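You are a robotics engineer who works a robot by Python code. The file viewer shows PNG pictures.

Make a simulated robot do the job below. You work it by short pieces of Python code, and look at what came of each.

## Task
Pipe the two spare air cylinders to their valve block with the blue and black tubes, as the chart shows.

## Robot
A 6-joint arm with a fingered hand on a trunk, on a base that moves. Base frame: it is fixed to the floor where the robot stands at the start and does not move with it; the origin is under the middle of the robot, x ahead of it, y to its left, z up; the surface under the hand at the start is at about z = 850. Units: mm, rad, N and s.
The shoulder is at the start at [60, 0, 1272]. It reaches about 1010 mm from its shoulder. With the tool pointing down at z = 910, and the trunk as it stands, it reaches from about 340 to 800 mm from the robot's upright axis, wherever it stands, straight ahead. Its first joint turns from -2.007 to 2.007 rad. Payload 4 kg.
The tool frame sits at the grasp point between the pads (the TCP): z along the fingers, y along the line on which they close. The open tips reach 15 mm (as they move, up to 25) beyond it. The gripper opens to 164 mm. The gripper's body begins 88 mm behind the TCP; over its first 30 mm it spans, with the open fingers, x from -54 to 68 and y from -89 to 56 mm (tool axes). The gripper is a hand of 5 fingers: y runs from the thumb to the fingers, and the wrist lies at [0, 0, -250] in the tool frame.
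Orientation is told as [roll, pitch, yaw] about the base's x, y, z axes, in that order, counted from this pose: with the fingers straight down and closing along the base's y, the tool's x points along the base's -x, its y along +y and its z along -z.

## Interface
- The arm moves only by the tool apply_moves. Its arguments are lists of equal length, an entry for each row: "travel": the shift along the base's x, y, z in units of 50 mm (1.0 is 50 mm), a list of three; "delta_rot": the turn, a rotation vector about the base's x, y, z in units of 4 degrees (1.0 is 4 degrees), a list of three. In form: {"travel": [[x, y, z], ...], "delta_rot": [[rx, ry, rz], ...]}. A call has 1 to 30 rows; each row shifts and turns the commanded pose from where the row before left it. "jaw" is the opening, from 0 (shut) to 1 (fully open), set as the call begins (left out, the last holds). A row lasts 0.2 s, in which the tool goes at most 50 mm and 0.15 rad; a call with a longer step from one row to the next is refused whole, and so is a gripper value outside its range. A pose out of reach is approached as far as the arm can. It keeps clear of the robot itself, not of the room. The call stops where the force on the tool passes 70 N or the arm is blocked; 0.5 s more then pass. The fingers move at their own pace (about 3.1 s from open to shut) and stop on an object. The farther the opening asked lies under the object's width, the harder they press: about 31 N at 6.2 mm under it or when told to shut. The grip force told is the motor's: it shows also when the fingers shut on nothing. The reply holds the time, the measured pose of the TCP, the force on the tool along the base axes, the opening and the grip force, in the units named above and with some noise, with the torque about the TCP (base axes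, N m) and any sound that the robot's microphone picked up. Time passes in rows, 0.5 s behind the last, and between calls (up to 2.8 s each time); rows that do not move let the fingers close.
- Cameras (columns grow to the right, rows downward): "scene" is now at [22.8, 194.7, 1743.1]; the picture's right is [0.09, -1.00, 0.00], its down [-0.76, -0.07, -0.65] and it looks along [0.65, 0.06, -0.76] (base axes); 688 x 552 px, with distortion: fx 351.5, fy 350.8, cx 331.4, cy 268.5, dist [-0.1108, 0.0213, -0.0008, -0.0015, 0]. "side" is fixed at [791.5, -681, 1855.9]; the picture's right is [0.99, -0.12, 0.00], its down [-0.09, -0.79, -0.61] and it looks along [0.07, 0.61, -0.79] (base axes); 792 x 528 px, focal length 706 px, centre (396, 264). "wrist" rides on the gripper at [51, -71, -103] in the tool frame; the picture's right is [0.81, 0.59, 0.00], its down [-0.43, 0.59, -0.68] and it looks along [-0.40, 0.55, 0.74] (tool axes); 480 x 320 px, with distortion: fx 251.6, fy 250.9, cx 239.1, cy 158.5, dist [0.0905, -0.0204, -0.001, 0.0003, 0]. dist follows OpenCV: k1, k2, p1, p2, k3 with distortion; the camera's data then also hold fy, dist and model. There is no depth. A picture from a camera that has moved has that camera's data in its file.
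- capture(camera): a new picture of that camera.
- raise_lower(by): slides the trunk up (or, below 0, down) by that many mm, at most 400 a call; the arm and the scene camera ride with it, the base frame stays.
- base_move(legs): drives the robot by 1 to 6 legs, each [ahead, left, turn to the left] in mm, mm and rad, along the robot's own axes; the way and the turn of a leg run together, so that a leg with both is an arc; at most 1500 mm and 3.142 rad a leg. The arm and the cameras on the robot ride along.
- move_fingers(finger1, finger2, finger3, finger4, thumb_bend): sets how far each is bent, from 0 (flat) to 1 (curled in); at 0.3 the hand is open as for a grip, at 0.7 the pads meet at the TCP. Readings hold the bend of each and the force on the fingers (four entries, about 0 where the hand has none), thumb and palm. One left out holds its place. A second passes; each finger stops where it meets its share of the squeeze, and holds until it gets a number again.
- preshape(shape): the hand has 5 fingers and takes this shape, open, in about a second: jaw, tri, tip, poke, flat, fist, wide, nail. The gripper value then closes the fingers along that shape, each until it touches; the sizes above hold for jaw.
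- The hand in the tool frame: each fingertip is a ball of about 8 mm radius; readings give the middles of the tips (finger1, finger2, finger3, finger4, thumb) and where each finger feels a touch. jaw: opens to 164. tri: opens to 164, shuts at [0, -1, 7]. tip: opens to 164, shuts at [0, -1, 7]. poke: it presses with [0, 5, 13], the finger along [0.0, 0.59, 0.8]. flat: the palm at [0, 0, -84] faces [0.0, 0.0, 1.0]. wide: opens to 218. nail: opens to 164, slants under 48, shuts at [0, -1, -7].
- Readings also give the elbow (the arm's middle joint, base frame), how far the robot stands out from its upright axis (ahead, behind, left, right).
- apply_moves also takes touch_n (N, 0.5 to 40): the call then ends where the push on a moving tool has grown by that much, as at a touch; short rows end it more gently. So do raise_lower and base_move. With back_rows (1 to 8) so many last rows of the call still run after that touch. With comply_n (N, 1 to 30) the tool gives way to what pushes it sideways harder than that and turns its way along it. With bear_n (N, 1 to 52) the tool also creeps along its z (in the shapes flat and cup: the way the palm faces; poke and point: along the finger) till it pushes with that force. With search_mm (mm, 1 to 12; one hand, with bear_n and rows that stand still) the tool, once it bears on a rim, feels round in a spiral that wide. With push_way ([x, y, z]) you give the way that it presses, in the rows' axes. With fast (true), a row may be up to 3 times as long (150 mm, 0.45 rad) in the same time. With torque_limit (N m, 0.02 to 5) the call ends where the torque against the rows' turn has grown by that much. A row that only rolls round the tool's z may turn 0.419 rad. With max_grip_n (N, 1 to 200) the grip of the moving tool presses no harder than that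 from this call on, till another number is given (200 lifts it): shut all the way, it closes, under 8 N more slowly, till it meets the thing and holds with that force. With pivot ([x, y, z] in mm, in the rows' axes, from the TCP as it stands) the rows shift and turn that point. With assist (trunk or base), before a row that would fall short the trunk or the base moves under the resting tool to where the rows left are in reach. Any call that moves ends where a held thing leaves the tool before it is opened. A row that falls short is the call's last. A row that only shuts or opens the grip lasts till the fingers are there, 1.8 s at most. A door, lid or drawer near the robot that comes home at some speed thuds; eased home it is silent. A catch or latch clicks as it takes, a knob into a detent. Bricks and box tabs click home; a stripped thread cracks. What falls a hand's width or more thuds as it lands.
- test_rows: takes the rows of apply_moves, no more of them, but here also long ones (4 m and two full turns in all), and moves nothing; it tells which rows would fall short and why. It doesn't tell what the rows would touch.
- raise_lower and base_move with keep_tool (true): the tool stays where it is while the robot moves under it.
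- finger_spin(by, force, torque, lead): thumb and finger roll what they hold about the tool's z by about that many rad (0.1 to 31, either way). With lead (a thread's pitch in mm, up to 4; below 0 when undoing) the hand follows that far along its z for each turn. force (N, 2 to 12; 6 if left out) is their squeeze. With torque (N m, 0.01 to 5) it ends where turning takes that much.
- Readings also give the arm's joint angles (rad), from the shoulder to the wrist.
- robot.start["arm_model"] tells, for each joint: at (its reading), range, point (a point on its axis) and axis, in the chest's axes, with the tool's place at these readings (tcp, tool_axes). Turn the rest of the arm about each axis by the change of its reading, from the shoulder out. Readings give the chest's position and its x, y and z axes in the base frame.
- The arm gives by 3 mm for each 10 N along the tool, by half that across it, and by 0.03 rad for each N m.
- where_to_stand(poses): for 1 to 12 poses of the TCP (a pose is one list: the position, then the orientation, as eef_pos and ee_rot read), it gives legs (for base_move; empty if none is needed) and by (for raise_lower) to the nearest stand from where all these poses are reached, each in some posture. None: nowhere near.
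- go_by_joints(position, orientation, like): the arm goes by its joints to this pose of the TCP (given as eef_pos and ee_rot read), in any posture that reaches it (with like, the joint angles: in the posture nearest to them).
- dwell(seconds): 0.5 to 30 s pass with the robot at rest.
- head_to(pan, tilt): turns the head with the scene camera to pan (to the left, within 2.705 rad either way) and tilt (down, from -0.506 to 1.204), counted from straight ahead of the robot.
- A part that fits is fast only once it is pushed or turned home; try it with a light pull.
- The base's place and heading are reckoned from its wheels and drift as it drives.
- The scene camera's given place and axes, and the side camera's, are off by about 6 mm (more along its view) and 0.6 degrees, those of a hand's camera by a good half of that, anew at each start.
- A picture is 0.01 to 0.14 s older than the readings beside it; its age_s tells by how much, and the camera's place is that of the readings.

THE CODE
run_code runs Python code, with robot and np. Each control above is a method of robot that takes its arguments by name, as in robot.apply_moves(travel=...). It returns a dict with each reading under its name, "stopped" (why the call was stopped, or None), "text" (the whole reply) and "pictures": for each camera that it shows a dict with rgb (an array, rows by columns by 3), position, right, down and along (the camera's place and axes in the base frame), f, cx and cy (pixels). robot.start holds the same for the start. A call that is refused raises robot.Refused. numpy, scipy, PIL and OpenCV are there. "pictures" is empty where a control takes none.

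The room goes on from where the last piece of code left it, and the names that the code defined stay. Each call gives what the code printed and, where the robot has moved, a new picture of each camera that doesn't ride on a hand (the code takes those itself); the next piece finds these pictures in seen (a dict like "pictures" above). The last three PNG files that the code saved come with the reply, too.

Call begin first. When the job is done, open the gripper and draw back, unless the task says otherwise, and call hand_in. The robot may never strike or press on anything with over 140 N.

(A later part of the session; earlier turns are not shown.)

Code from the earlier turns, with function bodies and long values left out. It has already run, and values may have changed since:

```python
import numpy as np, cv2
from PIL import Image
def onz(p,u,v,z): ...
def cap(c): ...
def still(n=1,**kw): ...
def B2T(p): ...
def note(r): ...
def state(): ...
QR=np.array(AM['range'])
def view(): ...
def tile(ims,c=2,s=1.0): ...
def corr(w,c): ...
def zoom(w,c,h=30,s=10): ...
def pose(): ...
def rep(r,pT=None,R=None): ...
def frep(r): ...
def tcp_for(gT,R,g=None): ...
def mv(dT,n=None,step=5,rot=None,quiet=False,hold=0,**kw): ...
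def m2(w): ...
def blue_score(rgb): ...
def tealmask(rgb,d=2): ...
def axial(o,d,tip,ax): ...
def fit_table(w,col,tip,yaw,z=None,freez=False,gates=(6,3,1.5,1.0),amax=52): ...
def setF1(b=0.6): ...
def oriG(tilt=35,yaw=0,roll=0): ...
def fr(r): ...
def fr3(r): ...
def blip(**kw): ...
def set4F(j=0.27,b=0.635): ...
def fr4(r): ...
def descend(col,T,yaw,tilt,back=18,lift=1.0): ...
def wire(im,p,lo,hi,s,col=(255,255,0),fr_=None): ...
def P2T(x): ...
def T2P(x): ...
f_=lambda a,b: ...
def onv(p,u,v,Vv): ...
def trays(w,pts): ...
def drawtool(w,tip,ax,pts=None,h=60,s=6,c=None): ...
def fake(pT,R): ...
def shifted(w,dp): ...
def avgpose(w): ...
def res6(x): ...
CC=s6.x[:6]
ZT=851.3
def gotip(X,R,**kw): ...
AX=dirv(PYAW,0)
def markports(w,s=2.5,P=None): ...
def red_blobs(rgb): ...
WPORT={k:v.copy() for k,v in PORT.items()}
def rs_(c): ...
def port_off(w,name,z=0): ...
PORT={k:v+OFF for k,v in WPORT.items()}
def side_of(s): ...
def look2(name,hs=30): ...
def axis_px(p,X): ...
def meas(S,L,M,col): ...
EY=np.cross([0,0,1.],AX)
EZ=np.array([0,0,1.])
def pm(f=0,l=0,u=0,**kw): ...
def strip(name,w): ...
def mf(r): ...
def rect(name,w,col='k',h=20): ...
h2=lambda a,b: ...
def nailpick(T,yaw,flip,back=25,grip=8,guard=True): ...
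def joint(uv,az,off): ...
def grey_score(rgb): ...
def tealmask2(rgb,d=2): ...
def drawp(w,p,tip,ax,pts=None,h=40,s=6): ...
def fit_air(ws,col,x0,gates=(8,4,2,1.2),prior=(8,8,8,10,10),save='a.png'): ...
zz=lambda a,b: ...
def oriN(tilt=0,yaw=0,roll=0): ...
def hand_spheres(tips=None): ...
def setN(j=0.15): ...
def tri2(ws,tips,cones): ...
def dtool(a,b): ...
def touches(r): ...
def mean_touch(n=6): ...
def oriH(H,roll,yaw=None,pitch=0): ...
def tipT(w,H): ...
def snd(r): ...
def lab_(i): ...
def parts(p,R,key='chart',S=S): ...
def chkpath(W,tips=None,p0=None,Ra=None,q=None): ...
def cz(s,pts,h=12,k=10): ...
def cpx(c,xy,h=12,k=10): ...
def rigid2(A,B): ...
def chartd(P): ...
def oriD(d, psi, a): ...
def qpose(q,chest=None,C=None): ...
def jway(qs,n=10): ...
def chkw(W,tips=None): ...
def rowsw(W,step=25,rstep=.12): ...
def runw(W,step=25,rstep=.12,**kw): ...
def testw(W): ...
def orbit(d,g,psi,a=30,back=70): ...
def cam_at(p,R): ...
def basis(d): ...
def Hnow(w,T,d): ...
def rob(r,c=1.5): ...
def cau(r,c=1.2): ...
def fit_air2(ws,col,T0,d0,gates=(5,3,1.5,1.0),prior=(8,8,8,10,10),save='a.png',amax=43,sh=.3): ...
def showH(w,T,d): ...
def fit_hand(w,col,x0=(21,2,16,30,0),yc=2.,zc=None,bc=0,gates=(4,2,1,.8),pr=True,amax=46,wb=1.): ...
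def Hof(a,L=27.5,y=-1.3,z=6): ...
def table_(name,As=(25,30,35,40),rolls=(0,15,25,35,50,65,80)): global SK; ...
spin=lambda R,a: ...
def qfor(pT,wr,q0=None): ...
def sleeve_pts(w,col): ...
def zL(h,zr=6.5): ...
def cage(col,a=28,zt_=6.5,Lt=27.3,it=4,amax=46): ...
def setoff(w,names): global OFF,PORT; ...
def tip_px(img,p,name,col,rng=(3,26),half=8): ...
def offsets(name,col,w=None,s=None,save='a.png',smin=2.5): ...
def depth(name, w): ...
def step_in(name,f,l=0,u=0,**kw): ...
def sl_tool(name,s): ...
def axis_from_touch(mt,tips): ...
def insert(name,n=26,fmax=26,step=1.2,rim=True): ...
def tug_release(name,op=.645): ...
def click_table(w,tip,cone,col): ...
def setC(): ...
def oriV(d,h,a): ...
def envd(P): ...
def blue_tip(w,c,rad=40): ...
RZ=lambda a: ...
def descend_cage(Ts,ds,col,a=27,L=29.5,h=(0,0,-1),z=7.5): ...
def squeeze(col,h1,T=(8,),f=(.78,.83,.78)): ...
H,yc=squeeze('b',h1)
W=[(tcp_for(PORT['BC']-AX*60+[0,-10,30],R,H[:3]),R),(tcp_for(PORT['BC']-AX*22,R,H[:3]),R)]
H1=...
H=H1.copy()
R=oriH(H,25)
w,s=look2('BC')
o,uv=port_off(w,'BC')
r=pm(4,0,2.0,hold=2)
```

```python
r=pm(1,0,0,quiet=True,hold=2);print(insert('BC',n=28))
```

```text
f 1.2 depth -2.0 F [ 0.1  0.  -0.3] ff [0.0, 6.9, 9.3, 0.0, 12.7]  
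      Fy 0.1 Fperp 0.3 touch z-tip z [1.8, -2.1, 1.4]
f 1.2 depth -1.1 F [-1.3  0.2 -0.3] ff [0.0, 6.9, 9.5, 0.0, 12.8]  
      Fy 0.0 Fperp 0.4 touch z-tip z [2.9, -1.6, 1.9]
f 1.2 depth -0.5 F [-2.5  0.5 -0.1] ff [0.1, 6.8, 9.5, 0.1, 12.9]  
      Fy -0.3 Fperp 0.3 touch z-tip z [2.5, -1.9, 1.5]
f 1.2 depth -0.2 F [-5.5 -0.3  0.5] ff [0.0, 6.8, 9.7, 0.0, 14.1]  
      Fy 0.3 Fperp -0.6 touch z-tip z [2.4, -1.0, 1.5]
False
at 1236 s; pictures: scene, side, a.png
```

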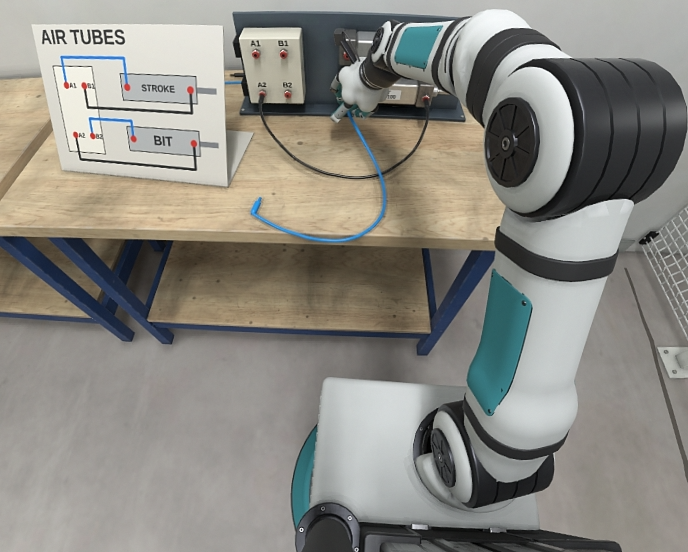

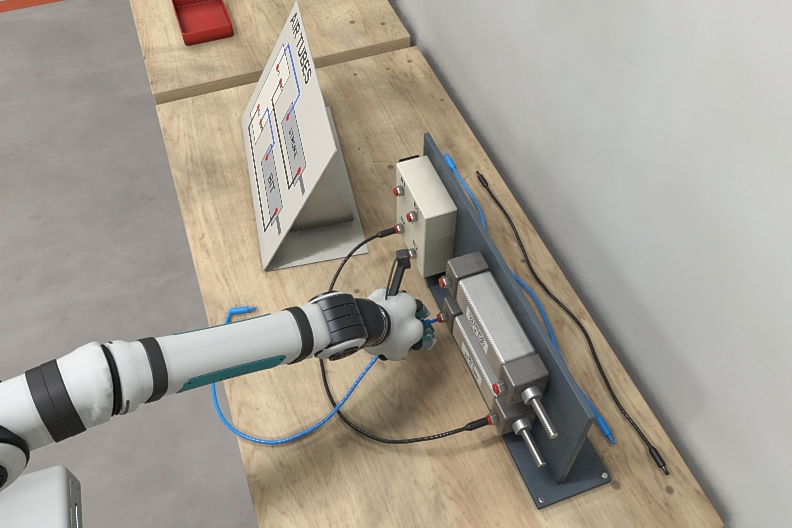

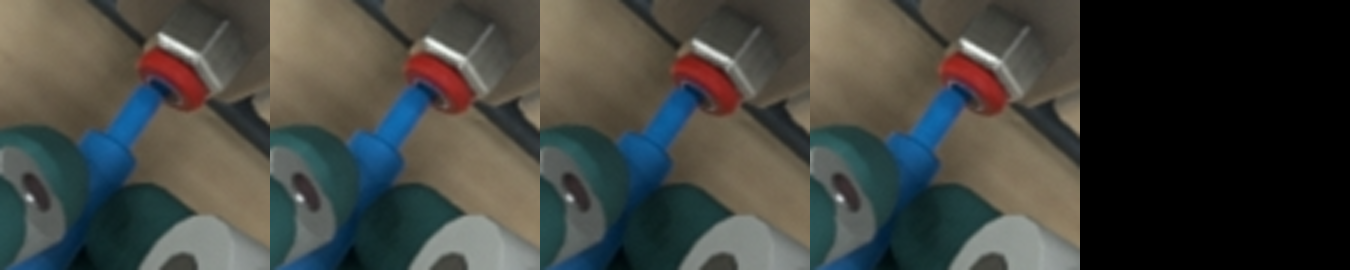

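```python
w=view();s=cap('side');o_=offsets('BC','b',w,s,save='b.png',smin=1)
r=pm(-2,quiet=True,hold=2);print(mf(r));fr3(r)
w2=view();H1,im=fit_hand(w2,'b',x0=H,yc=1.2,gates=(3,1.5,.8),wb=.4)
Image.fromarray(np.hstack([zoom(w,(280,100),30,12),im])).save('a.png')
```

```text
gap 1.5 lat -1.26 ang -3.2 n 37 J(left,up) [-0.99  0.13]
  gap 1.5 lat 1.76 ang 1.0 n 37 J(left,up) [-0.86 -0.51]
  tip offset (left,up): [ 0.7 -4.5]
[-2.7  0.1  0.1]
open 42.9 grip 14.5 tips [[6.4, 9.4, 6.5], [-6.9, 12.7, 9.0], [0.5, -7.8, 6.7]] ff [0.0, 6.7, 9.4, 0.0, 13.4, 0.0] F [-2.7  0.6  0.1] ['touch: [-, [2.6, 5.9, 10.1], [-6.5, 8.2, 6.6], -, [-0.3, -4.4, 8.8]]']
in hand: tip [19.6 -1.7 28.6] a 38.7 b -6.2 axis at x=0 [ 0.   1.  12.9] len 25.3 n 102 dil -0.02
at 1238 s; pictures: scene, side, b.png, a.png
```

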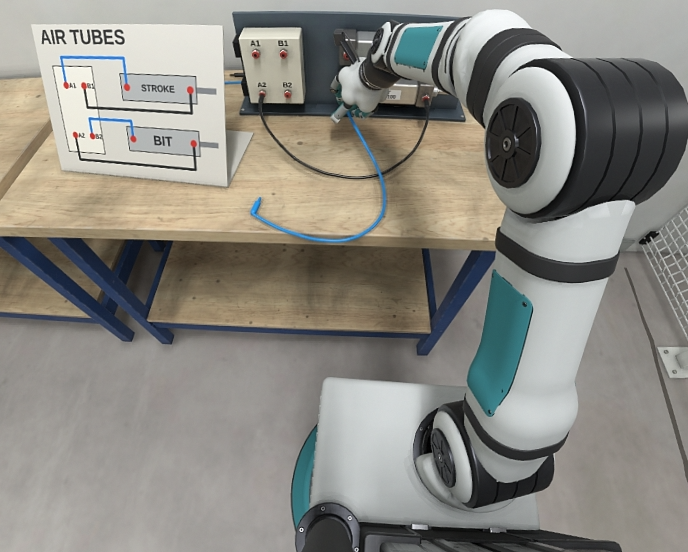

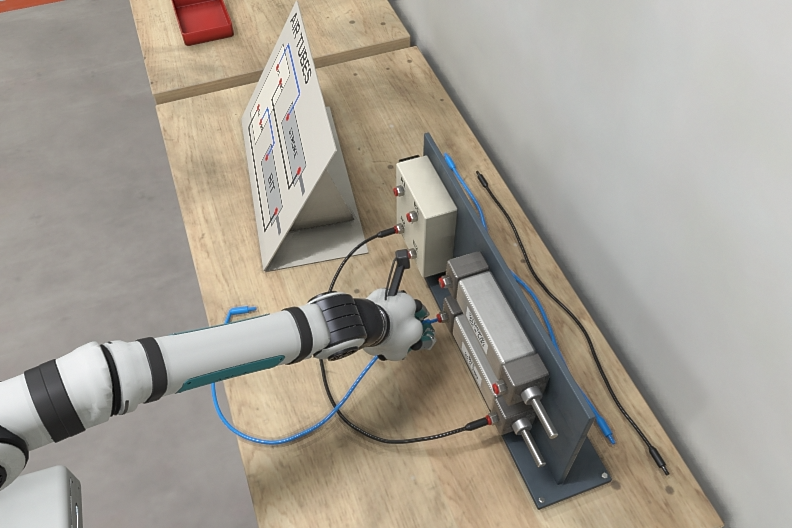

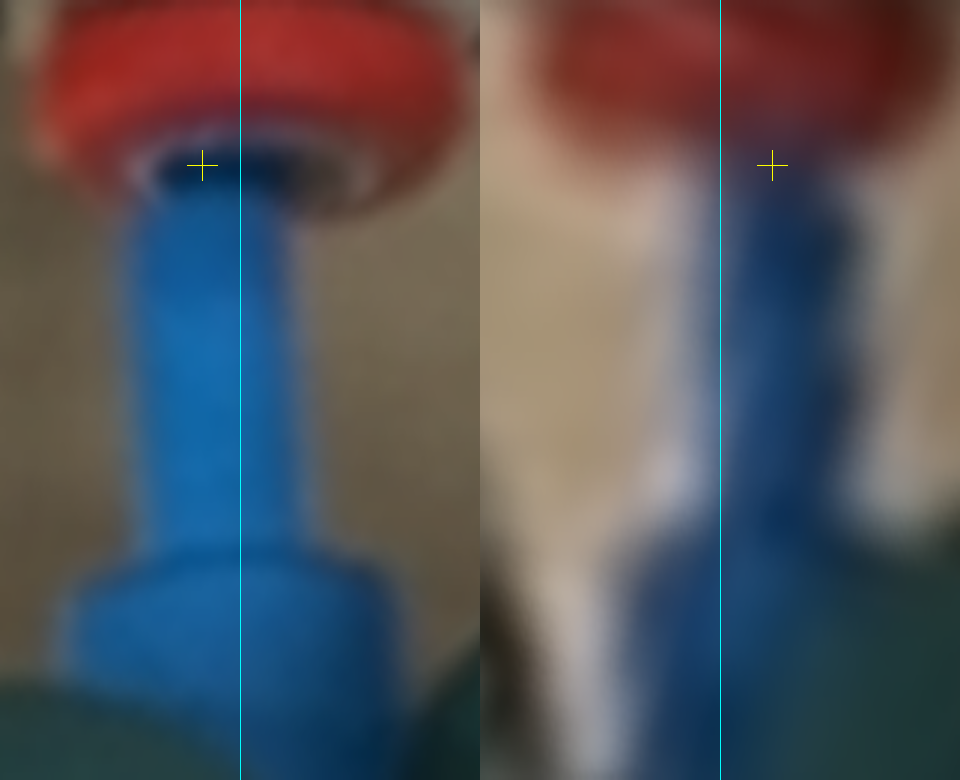

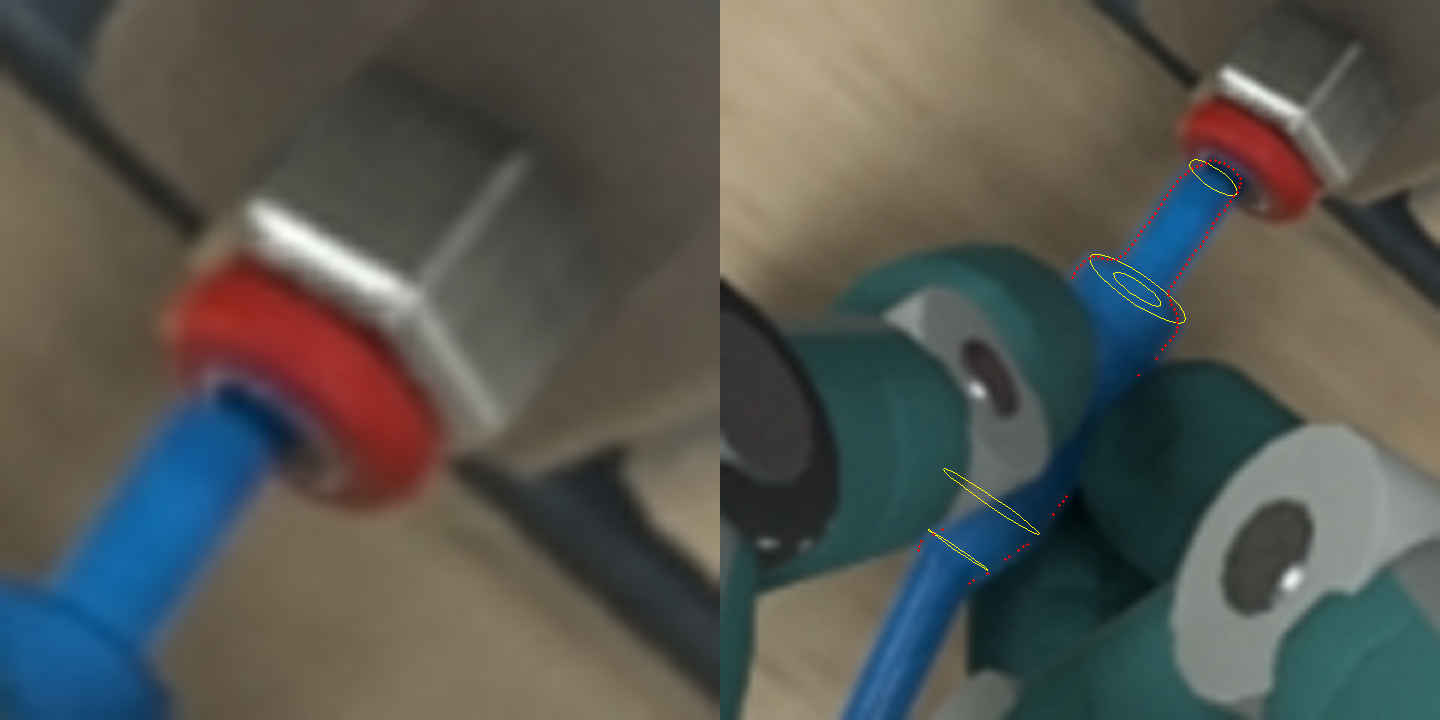

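```python
R=pose()[1];perp=-EY*np.sin(np.radians(25))+EZ*np.cos(np.radians(25))
H=np.array([19.3,-1.,29.3,42,-4]);piv=(R@H[:3]).tolist()
r=mv(AX*-3+EY*-1.1+EZ*4.0,rot=np.cross(AX,perp)*5,n=3,pivot=piv,quiet=True);fr3(r)
def auto_off(name,col,bias=(0,0),smin=2.5,save='b.png'):
    o=offsets(name,col,save=save,smin=smin)
    if not(o[0][0] and o[1][0]): return None
    return np.linalg.solve(np.array([o[0][1],o[1][1]]),np.array([o[0][0][1]-bias[0],o[1][0][1]-bias[1]])),o[1][0][0]
a_=auto_off('BC','b',(.3,.5));print(a_)
if a_ is not None and abs(a_[0]).max()<4 and min(r['finger forces'][1:3])>2:
    r=pm(0,-a_[0][0],-a_[0][1],n=1,quiet=True)
    a_=auto_off('BC','b',(.3,.5));print(a_)
    ims=[]
    r,im,d=step_in('BC',max(a_[1]-1,1),-a_[0][0]*.7,-a_[0][1]*.7);ims.append(im)
    for i in range(7):
        r,im,d=step_in('BC',2.0);ims.append(im)
        if r['stopped'] or d>6 or (mf(r)[0]<-6 and d<1.2) or mf(r)[0]<-13: break
    fr3(r);tile(ims,4).save('a.png')
```

```text
open 43.0 grip 14.3 tips [[6.4, 9.4, 6.5], [-6.9, 12.7, 9.0], [0.5, -7.8, 6.7]] ff [0.0, 6.7, 9.1, 0.0, 12.6, 0.0] F [-0.9 -0.  -0.4] ['touch: [-, [3.0, 6.2, 9.1], [-5.3, 8.3, 6.1], -, [-1.2, -4.5, 8.1]]']
  gap 3.8 lat -0.10 ang -0.7 n 37 J(left,up) [-0.99  0.14]
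  gap 2.8 lat 1.51 ang 1.2 n 37 J(left,up) [-0.86 -0.51]
  tip offset (left,up): [-0.3 -2.5]
(array([ 0.1 , -2.13]), np.float64(2.75))
  gap 2.8 lat -0.86 ang -0.8 n 37 J(left,up) [-0.99  0.14]
  gap 2.5 lat -0.23 ang 0.6 n 37 J(left,up) [-0.86 -0.51]
  tip offset (left,up): [ 0.8 -0.8]
(array([ 1.11, -0.43]), np.float64(2.5))
f 1.5 depth -3.1 F [ 0.2  0.  -0.4] ff [0.0, 6.3, 9.4, 0.0, 12.5]  
f 2.0 depth -1.3 F [-1.   0.2  0.1] ff [0.1, 0.1, 0.1, 0.0, 0.0] stopped in row 2: the held thing left the tool; the commanded pose is now the measured one 
open 39.5 grip 0.1 tips [[5.6, 5.6, 4.0], [-7.2, 6.7, 5.7], [0.3, -3.2, 2.9]] ff [0.1, 0.1, 0.1, 0.0, 0.0, 0.0] F [-1.   0.2  0.1] []
at 1243 s; pictures: scene, side, b.png, a.png
```

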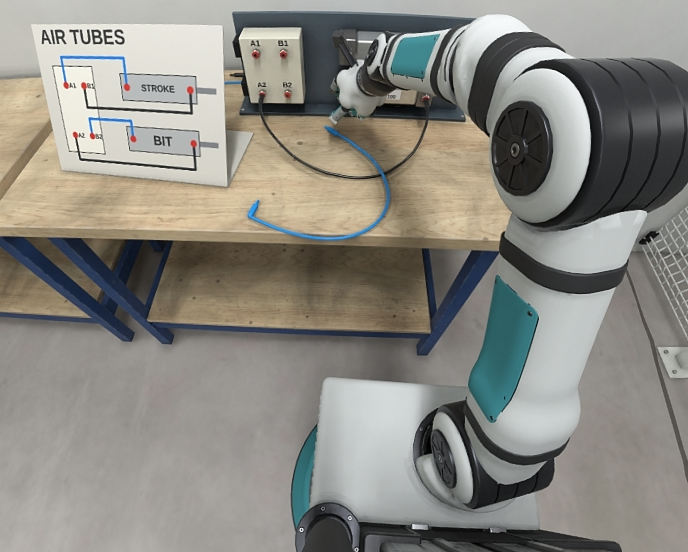

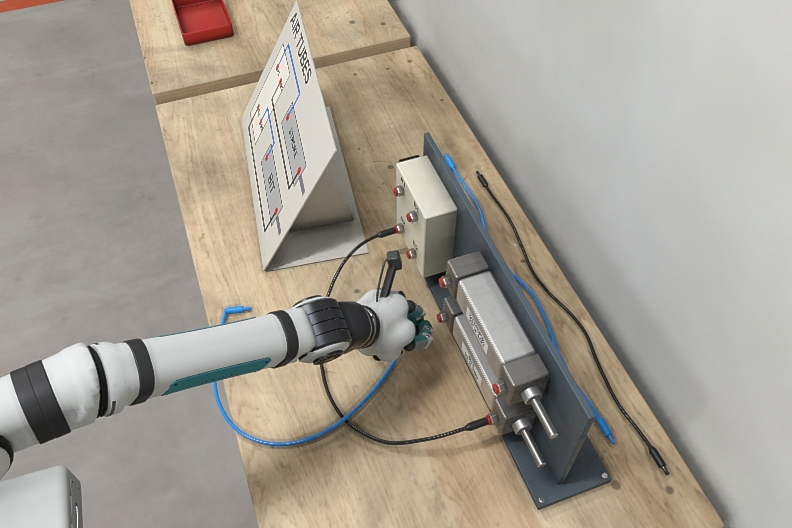

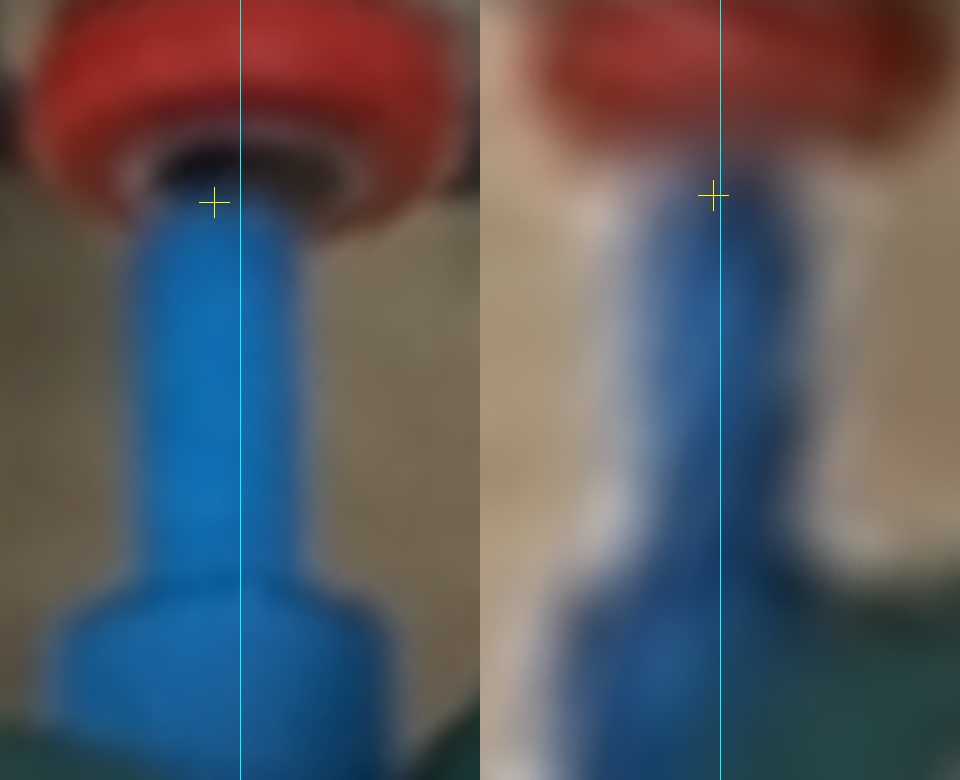

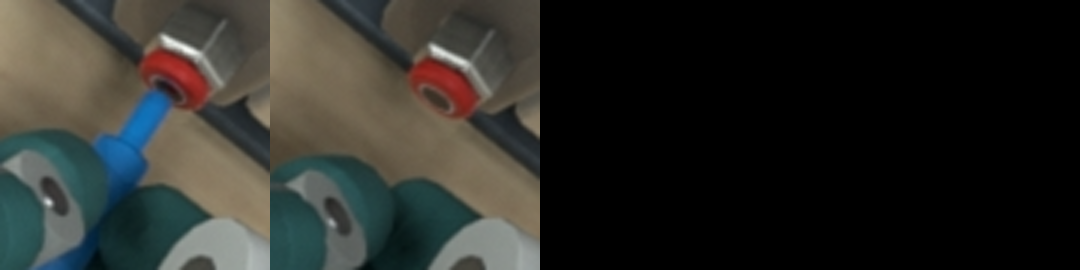

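```python
r=state();print(r['text'])
sc=cap('scene');sd=cap('side');w=view()
Image.fromarray(sc['rgb']).resize((1376,1104),Image.LANCZOS).save('a.png');Image.fromarray(sd['rgb']).resize((1584,1056),Image.LANCZOS).save('b.png');Image.fromarray(w['rgb']).resize((960,640),Image.LANCZOS).save('c.png')
```

```text
clock: 1246.5
eef_pos: [890.2, -77.9, 936.1]
ee_rot: [-0.547, 0.621, 2.982]
contact_force: [0.7, 0.5, 0.6]
mean force: [-0.25, -0.15, -0.32]
wrist_torque: [0.01, 0.01, -0.05]
opening: 39.5
finger_force: 0.0
shape: fingers
bend: [1.0, 0.7, 0.7, 0.56, 0.71]
finger forces: [0.1, 0.0, 0.0, 0.0, 0.0, 0.0]
fingertips: [[-19.7, 6.8, -47.0], [5.6, 5.6, 4.0], [-7.2, 6.7, 5.7], [-35.0, -10.7, 6.7], [0.3, -3.2, 2.9]]
joint angles: [-0.262, 0.326, 0.0, 1.676, 0.379, 0.367, 1.714]
elbow: [402.3, -357.3, 1242.3]
trunk travel left (down, up): [-451.0, 539.0]
robot x, y, heading: [212.1, -435.6, 0.205]
stands out: [760.0, 346.0, 308.0, 310.0]
chest position: [210.9, -436.7, 922.8]
chest axes: [[0.9802, 0.1981, -0.0015], [-0.1981, 0.9802, -0.0014], [0.0012, 0.0016, 1.0]]
head pan, tilt: [0.099, 1.0]
at 1248 s; pictures: scene, side, a.png, b.png, c.png
```

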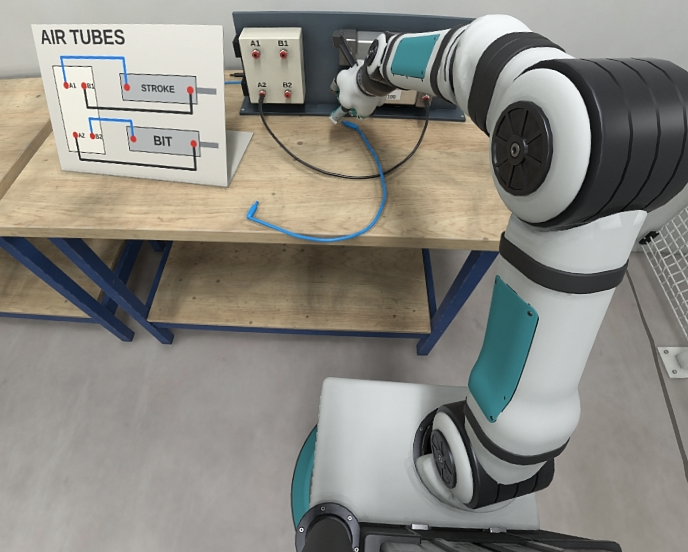

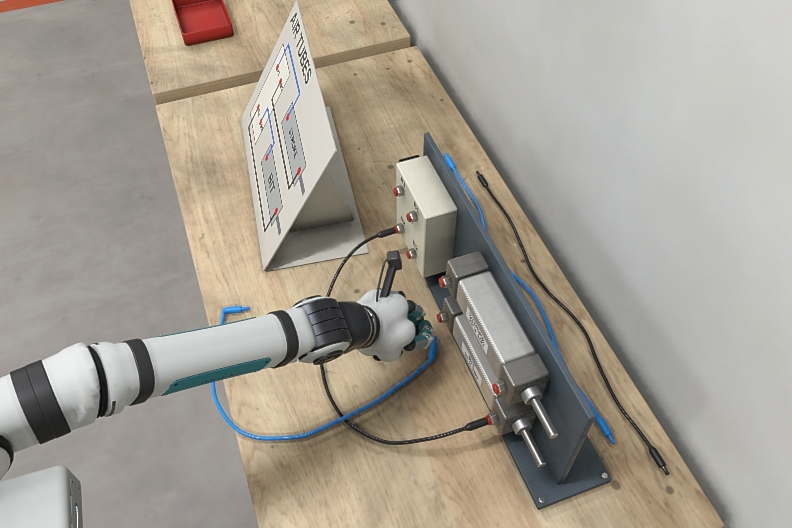

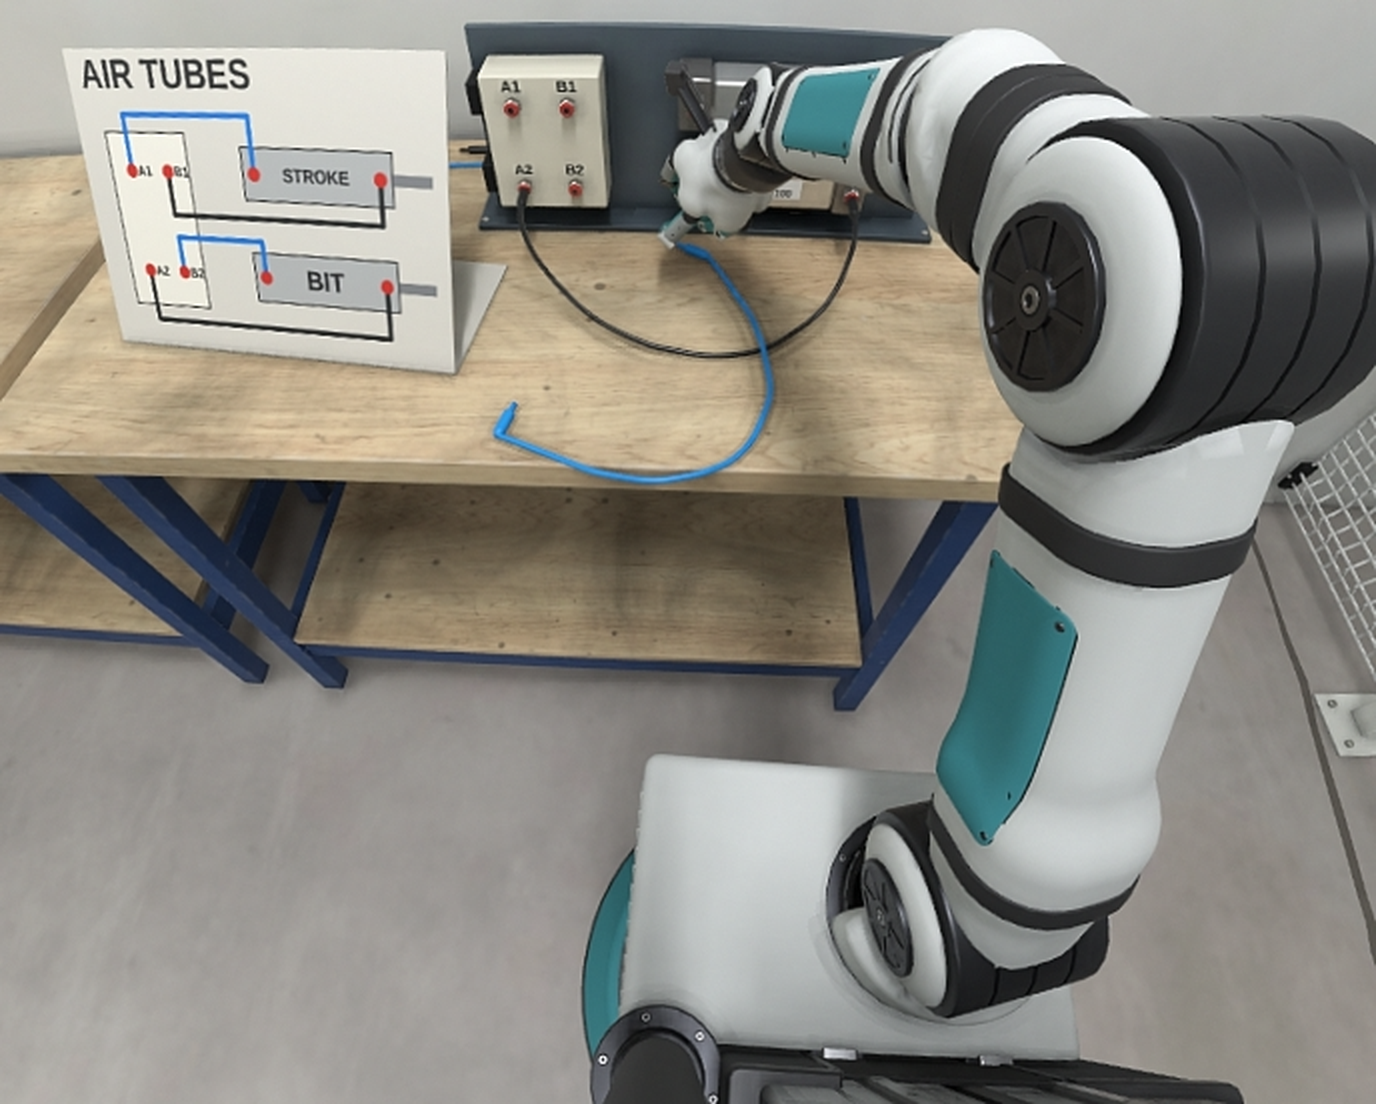

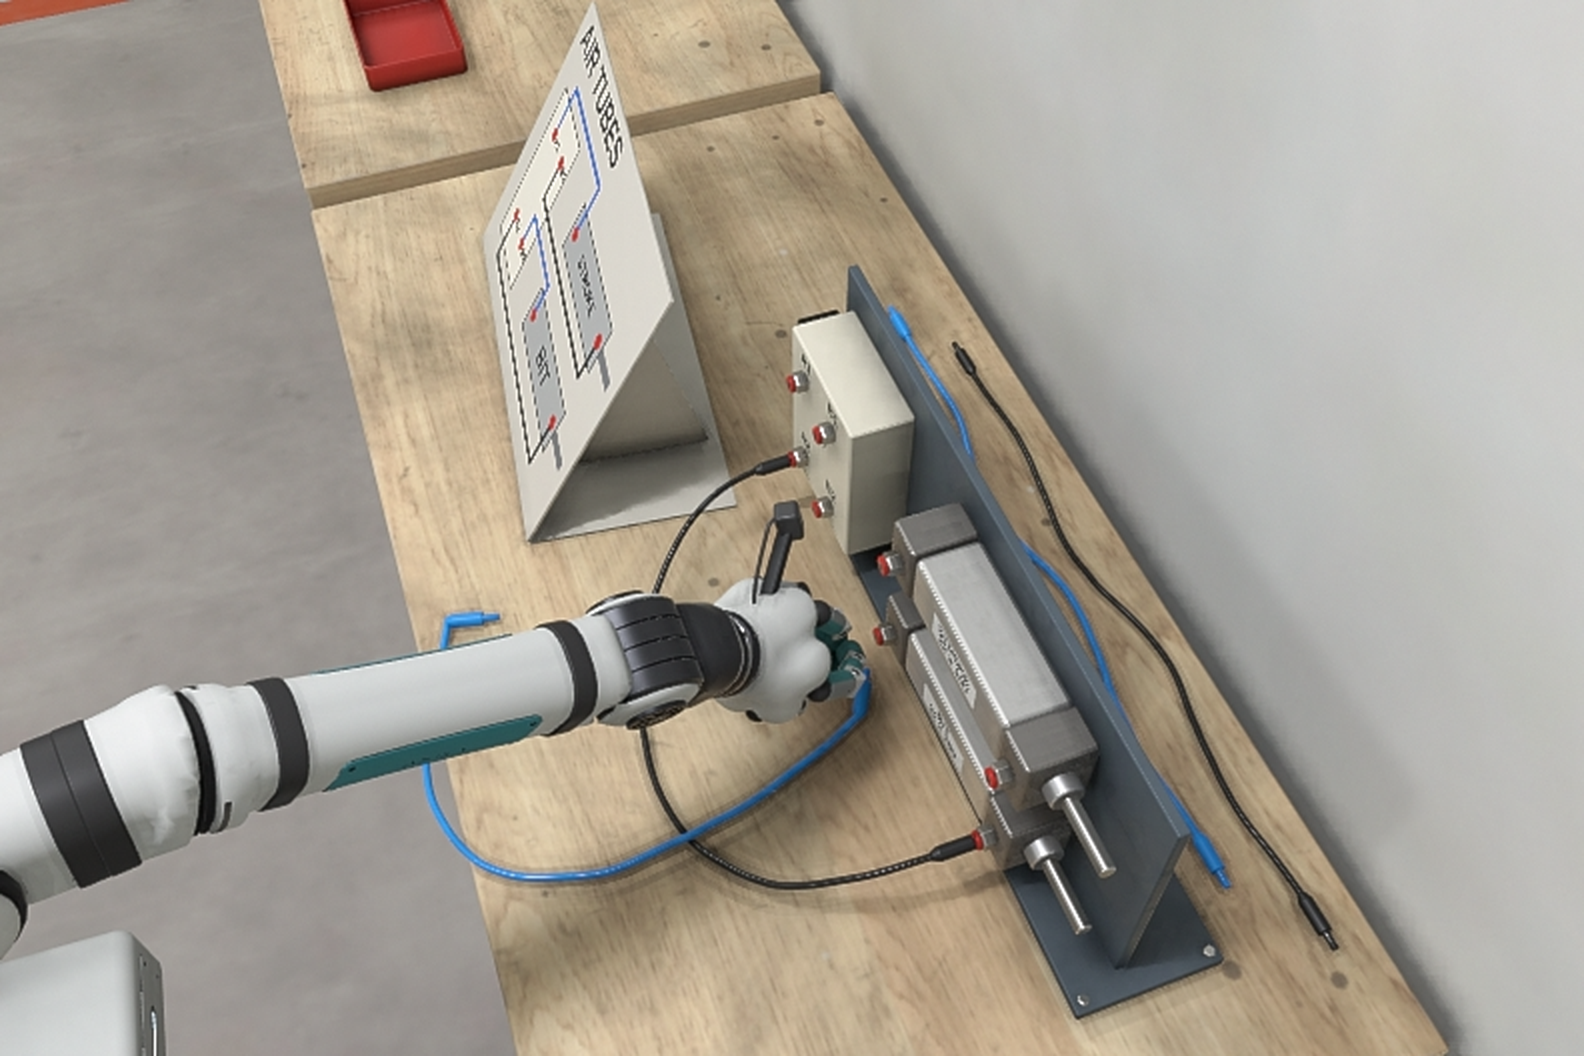

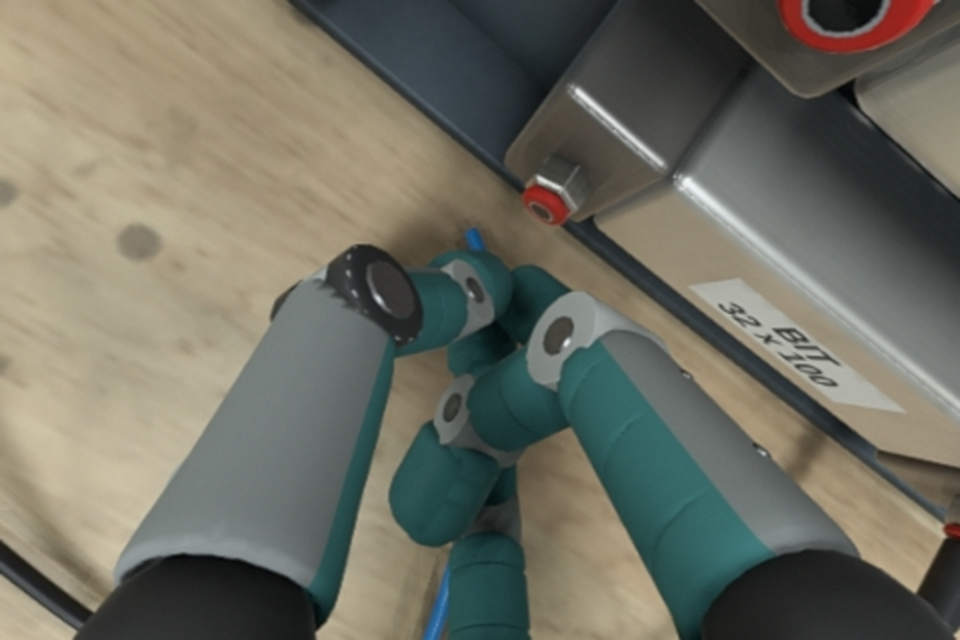

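```python
p,R=pose();print(p)
W=[(p-AX*30+[0,0,10],R),(np.array([790,-255,1000.]),R),(np.array([770,-260,1020.]),oriN(20,0,10))]
if chkw(W): r=runw(W,step=15)
w=view();s=cap('side');Image.fromarray(w['rgb']).resize((960,640),Image.LANCZOS).save('c.png')
```

```text
[ 858.84 -252.57  936.8 ]
way {'table': 59, 'panel': 43, 'fit': 45, 'chart': 169, 'wall': 325} ikerr 0.0 margin 0.33 min|q5| 0.36 qend [-0.32  0.25  0.    1.42  0.05  1.08  1.91]
at [ 768.9 -258.9 1021.1] F [-0.6 -0.6  0. ] err [-1.1  1.1  1.1] rot 0.52deg q [-0.32  0.24  0.    1.44  0.05  1.07  1.91]
at 1253 s; pictures: scene, side, c.png
```

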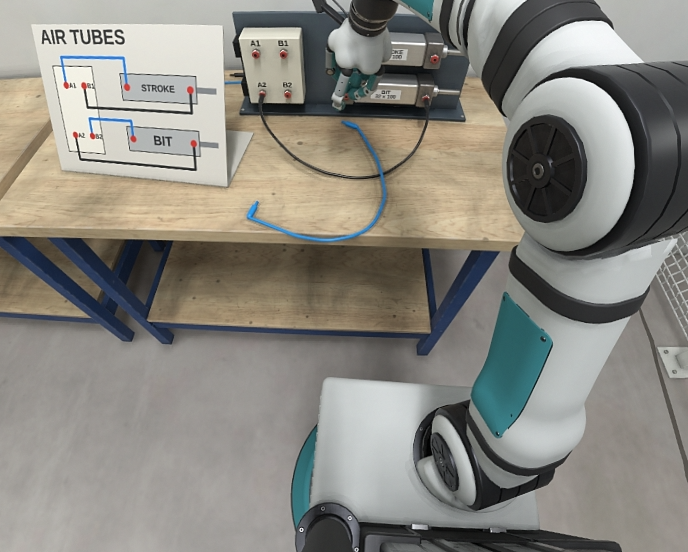

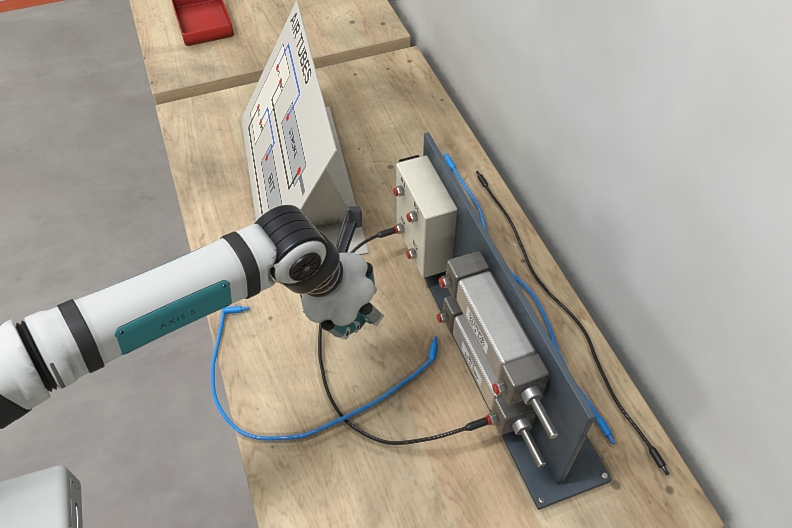

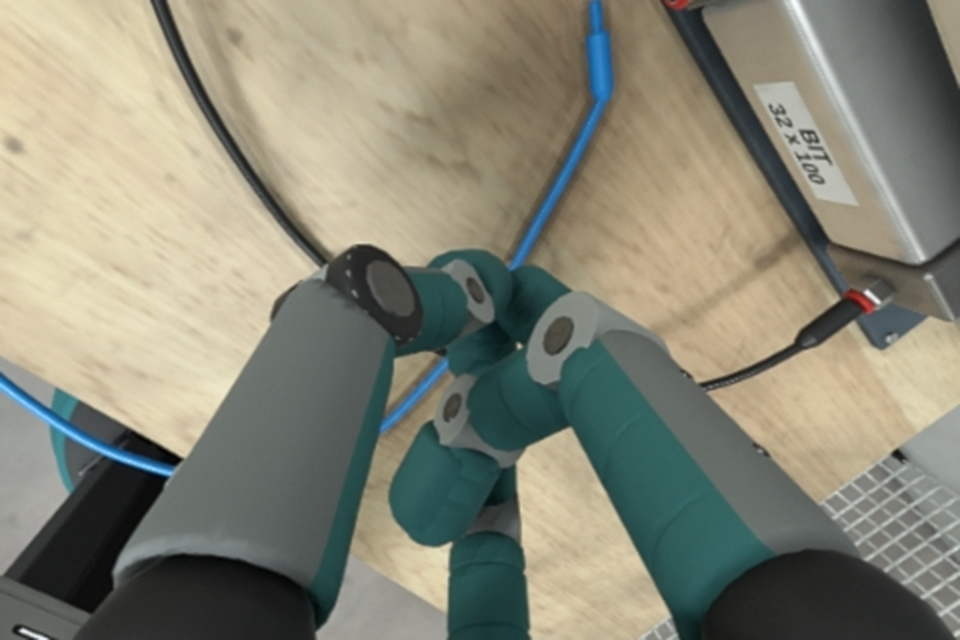

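```python
W=[(np.array([720,-300,990.]),oriN(0,35))]
if chkw(W): r=runw(W,step=20)
r=note(robot.preshape(shape='nail'));r=note(still(14,jaw=.16));r=note(robot.dwell(seconds=2));frep(r)
w=view();Image.fromarray(w['rgb']).resize((960,640),Image.LANCZOS).save('c.png')
def tubepts(w,z=ZT+3,p=None):
    a=w['rgb'].astype(int);m=(a[...,2]-a[...,0]>70)&(a[...,2]-a[...,1]>25)
    p=p or corr(w,CC);yy,xx=np.nonzero(m);return np.array([B2T(onz(p,x,y,z)) for x,y in zip(xx,yy)])
P=tubepts(w)
for u in range(600,900,20):
    k=(abs(P[:,0]-u)<3)&(P[:,1]<-200)
    if k.any(): print(u,P[k,1].mean().round(1),P[k,1].std().round(1))
```

```text
way {'table': 124, 'panel': 123, 'fit': 115, 'chart': 167, 'wall': 403} ikerr 0.0 margin -0.06 min|q5| 1.18 qend [-0.3   0.36  0.    1.31  0.    1.48  1.27]
bend [0.0, 0.69, 0.7, 0.0, 0.58] tips [[113.0, -37.1, -10.6], [12.8, 17.4, -7.4], [-13.0, 17.1, -7.0], [-112.4, -36.0, -11.0], [0.0, -21.3, -7.7]] ff [0.0, 0.0, 0.1, 0.0, 0.1, 0.0] grip 0.1 open 25.6
600 -335.2 1.3
620 -340.3 1.7
640 -345.4 1.6
660 -346.2 1.5
680 -344.2 1.6
700 -341.7 1.4
720 -338.5 1.8
740 -333.6 1.6
760 -328.6 1.8
780 -321.3 1.6
800 -312.9 1.7
820 -305.0 1.7
840 -297.0 1.8
860 -287.5 1.8
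880 -270.5 6.4
at 1261 s; pictures: scene, side, c.png
```

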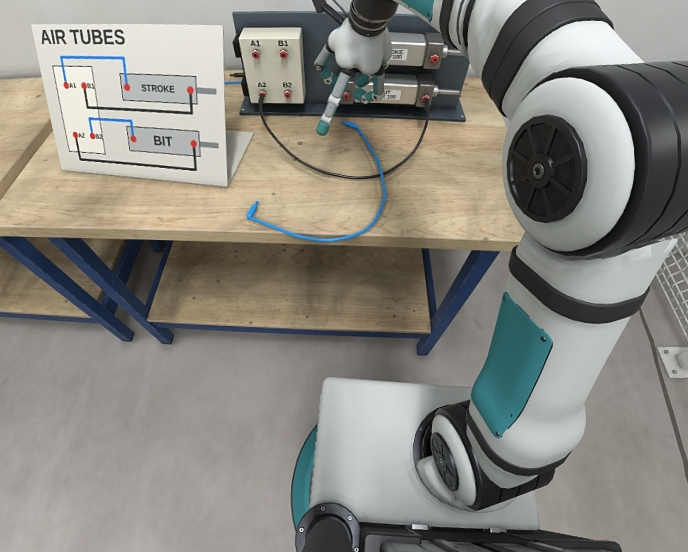

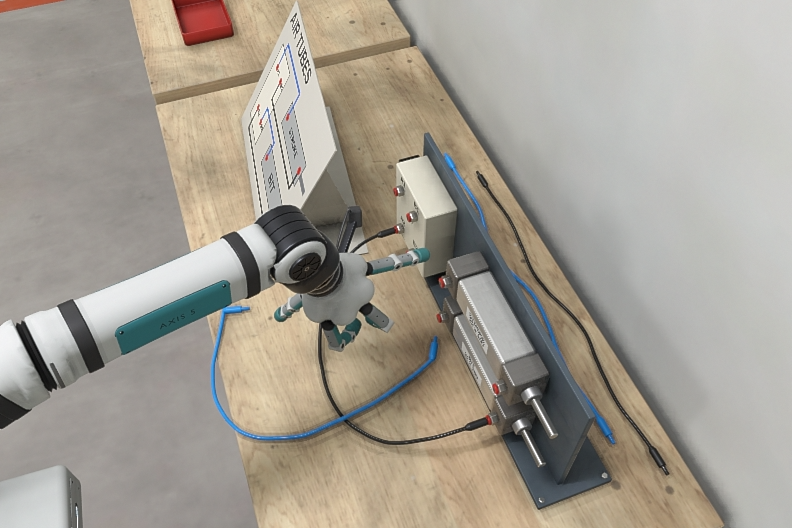

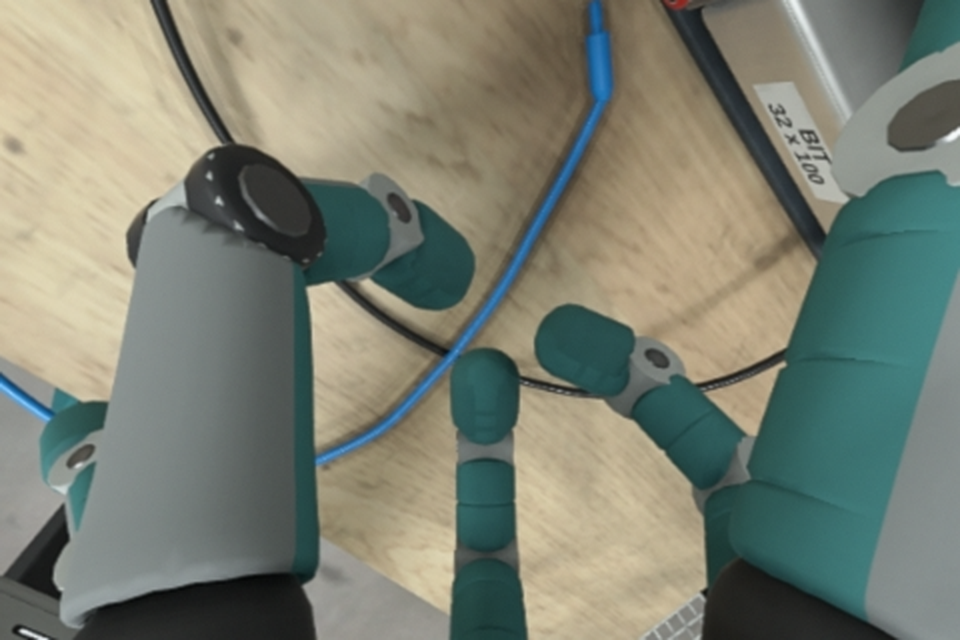

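```python
print(QR)
p,R=pose();W=[(np.array([735,-300,1000.]),oriN(15,10,5))]
if chkw(W): r=runw(W,step=20)
r=note(robot.raise_lower(by=120,keep_tool=True));rep(r)
W=[(np.array([750,-328,950.]),oriN(0,17)),(np.array([757,-329,895.]),oriN(0,17))]
if chkw(W): r=runw(W,step=15)
w=view();Image.fromarray(w['rgb']).resize((960,640),Image.LANCZOS).save('c.png')
for z in (3,6):
    P=tubepts(w,ZT+z)
    print([(u,P[(abs(P[:,0]-u)<2)&(P[:,1]<-200),1].mean().round(1)) for u in range(720,900,20) if ((abs(P[:,0]-u)<2)&(P[:,1]<-200)).any()])
```

```text
[[-1.95  1.95]
 [-0.31  2.71]
 [ 0.    0.  ]
 [ 0.03  2.57]
 [-2.86  2.86]
 [-1.41  1.41]
 [-3.    3.  ]]
way {'table': 125, 'panel': 40, 'fit': 41, 'chart': 174, 'wall': 319} ikerr 0.0 margin 0.26 min|q5| 1.09 qend [-0.27  0.2   0.    1.51  0.06  1.16  1.66]
at [ 732.2 -300.3  999.5] F [-0.8 -0.1  0.1] err [-2.8 -0.3 -0.5] rot 0.58deg q [-0.26  0.2   0.    1.52  0.07  1.16  1.65] 
at [ 734.6 -299.6  999. ] F [-0.1 -0.2  0.5] q [-0.26  0.26  0.    1.74  0.09  0.88  1.62] 
way {'table': 42, 'panel': 45, 'fit': 45, 'chart': 194, 'wall': 327} ikerr 0.0 margin 0.27 min|q5| 0.95 qend [-0.24  0.58  0.    1.52  0.    1.04  1.51]
at [ 756.4 -329.9  895.6] F [ 0.1 -0.4 -0.1] err [-0.6 -0.9  0.6] rot 0.37deg q [-0.24  0.57  0.    1.54 -0.    1.03  1.51] 
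[(760, np.float64(-328.8)), (780, np.float64(-321.3)), (800, np.float64(-312.5)), (820, np.float64(-304.3)), (840, np.float64(-297.6))]
[(760, np.float64(-327.1)), (780, np.float64(-319.7)), (800, np.float64(-311.0)), (820, np.float64(-302.6)), (840, np.float64(-296.4))]
at 1267 s; pictures: scene, side, c.png
```

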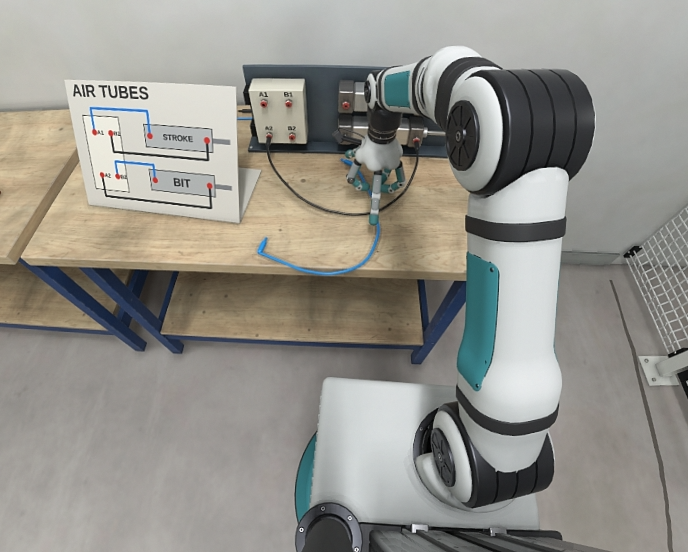

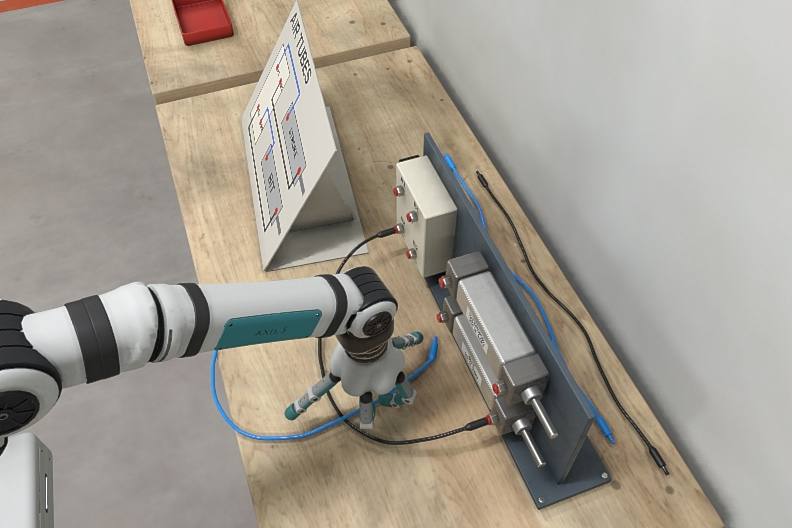

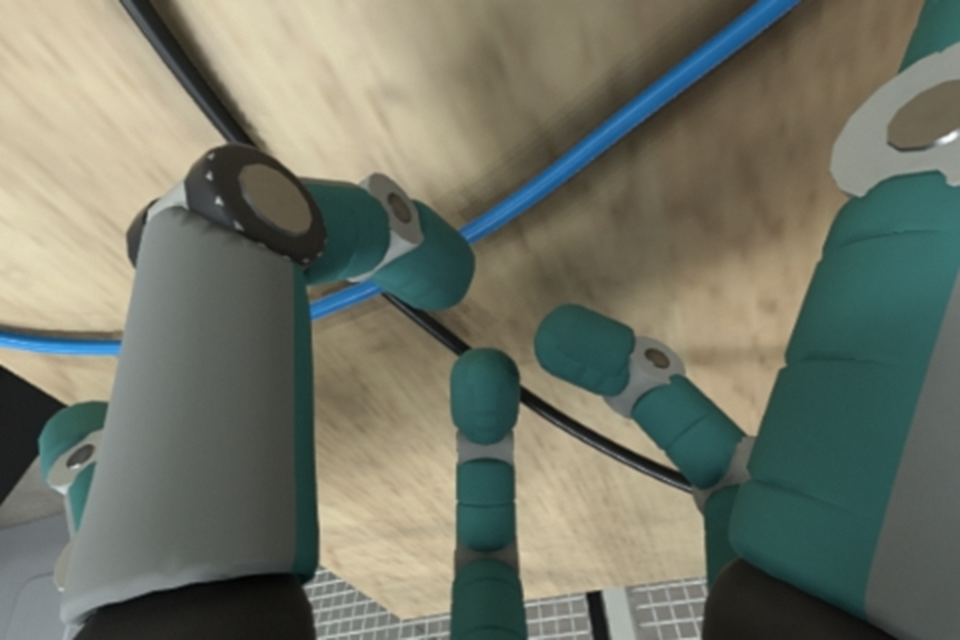

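```python
p=corr(w,CC)
for uv in [(245,140),(395,298),(460,345),(530,398),(600,440),(690,483)]: print(B2T(onz(p,*h2(*uv),ZT+3)).round(0))
r=nailpick(np.array([763,-327.5,0]),18,True,back=0)
w=view();Image.fromarray(w['rgb']).resize((960,640),Image.LANCZOS).save('c.png')
```

```text
[ 701. -282.  854.]
[ 715. -349.  854.]
[ 729. -380.  854.]
[ 746. -423.  854.]
[ 770. -466.  854.]
[ 808. -522.  854.]
at [ 764.5 -328.9  851.4] F [0.1 0.2 0.1] q [-0.23  0.65  0.    1.53  0.    0.96  1.49] STOP stopped in row 13: the force on the tool changed by as much as was asked; the commanded pose now lies on the row's line, as far along as the tool got
open 1.4 grip 5.2 tips [[6.1, 8.6, -6.1], [-6.1, 8.0, -5.8], [0.5, -10.1, -6.1]] ff [2.0, 0.0, 0.1, 2.5, 0.0, 0.1] F [-0.2  0.2  4.1] ['touch: [[105.3, -33.7, 1.8], -, -, [-105.0, -34.5, 2.3], -]']
at [ 762.3 -327.7  868.9] F [ 0.6  0.2 -0.5] q [-0.23  0.62  0.    1.52  0.    0.99  1.49] 
open 1.4 grip 7.8 tips [[6.1, 8.6, -6.1], [-6.5, 7.6, -6.8], [0.5, -10.1, -6.1]] ff [0.0, 0.0, 0.0, 0.0, 0.0, 0.0] F [ 0.6  0.2 -0.5] []
at 1278 s; pictures: scene, side, c.png
```

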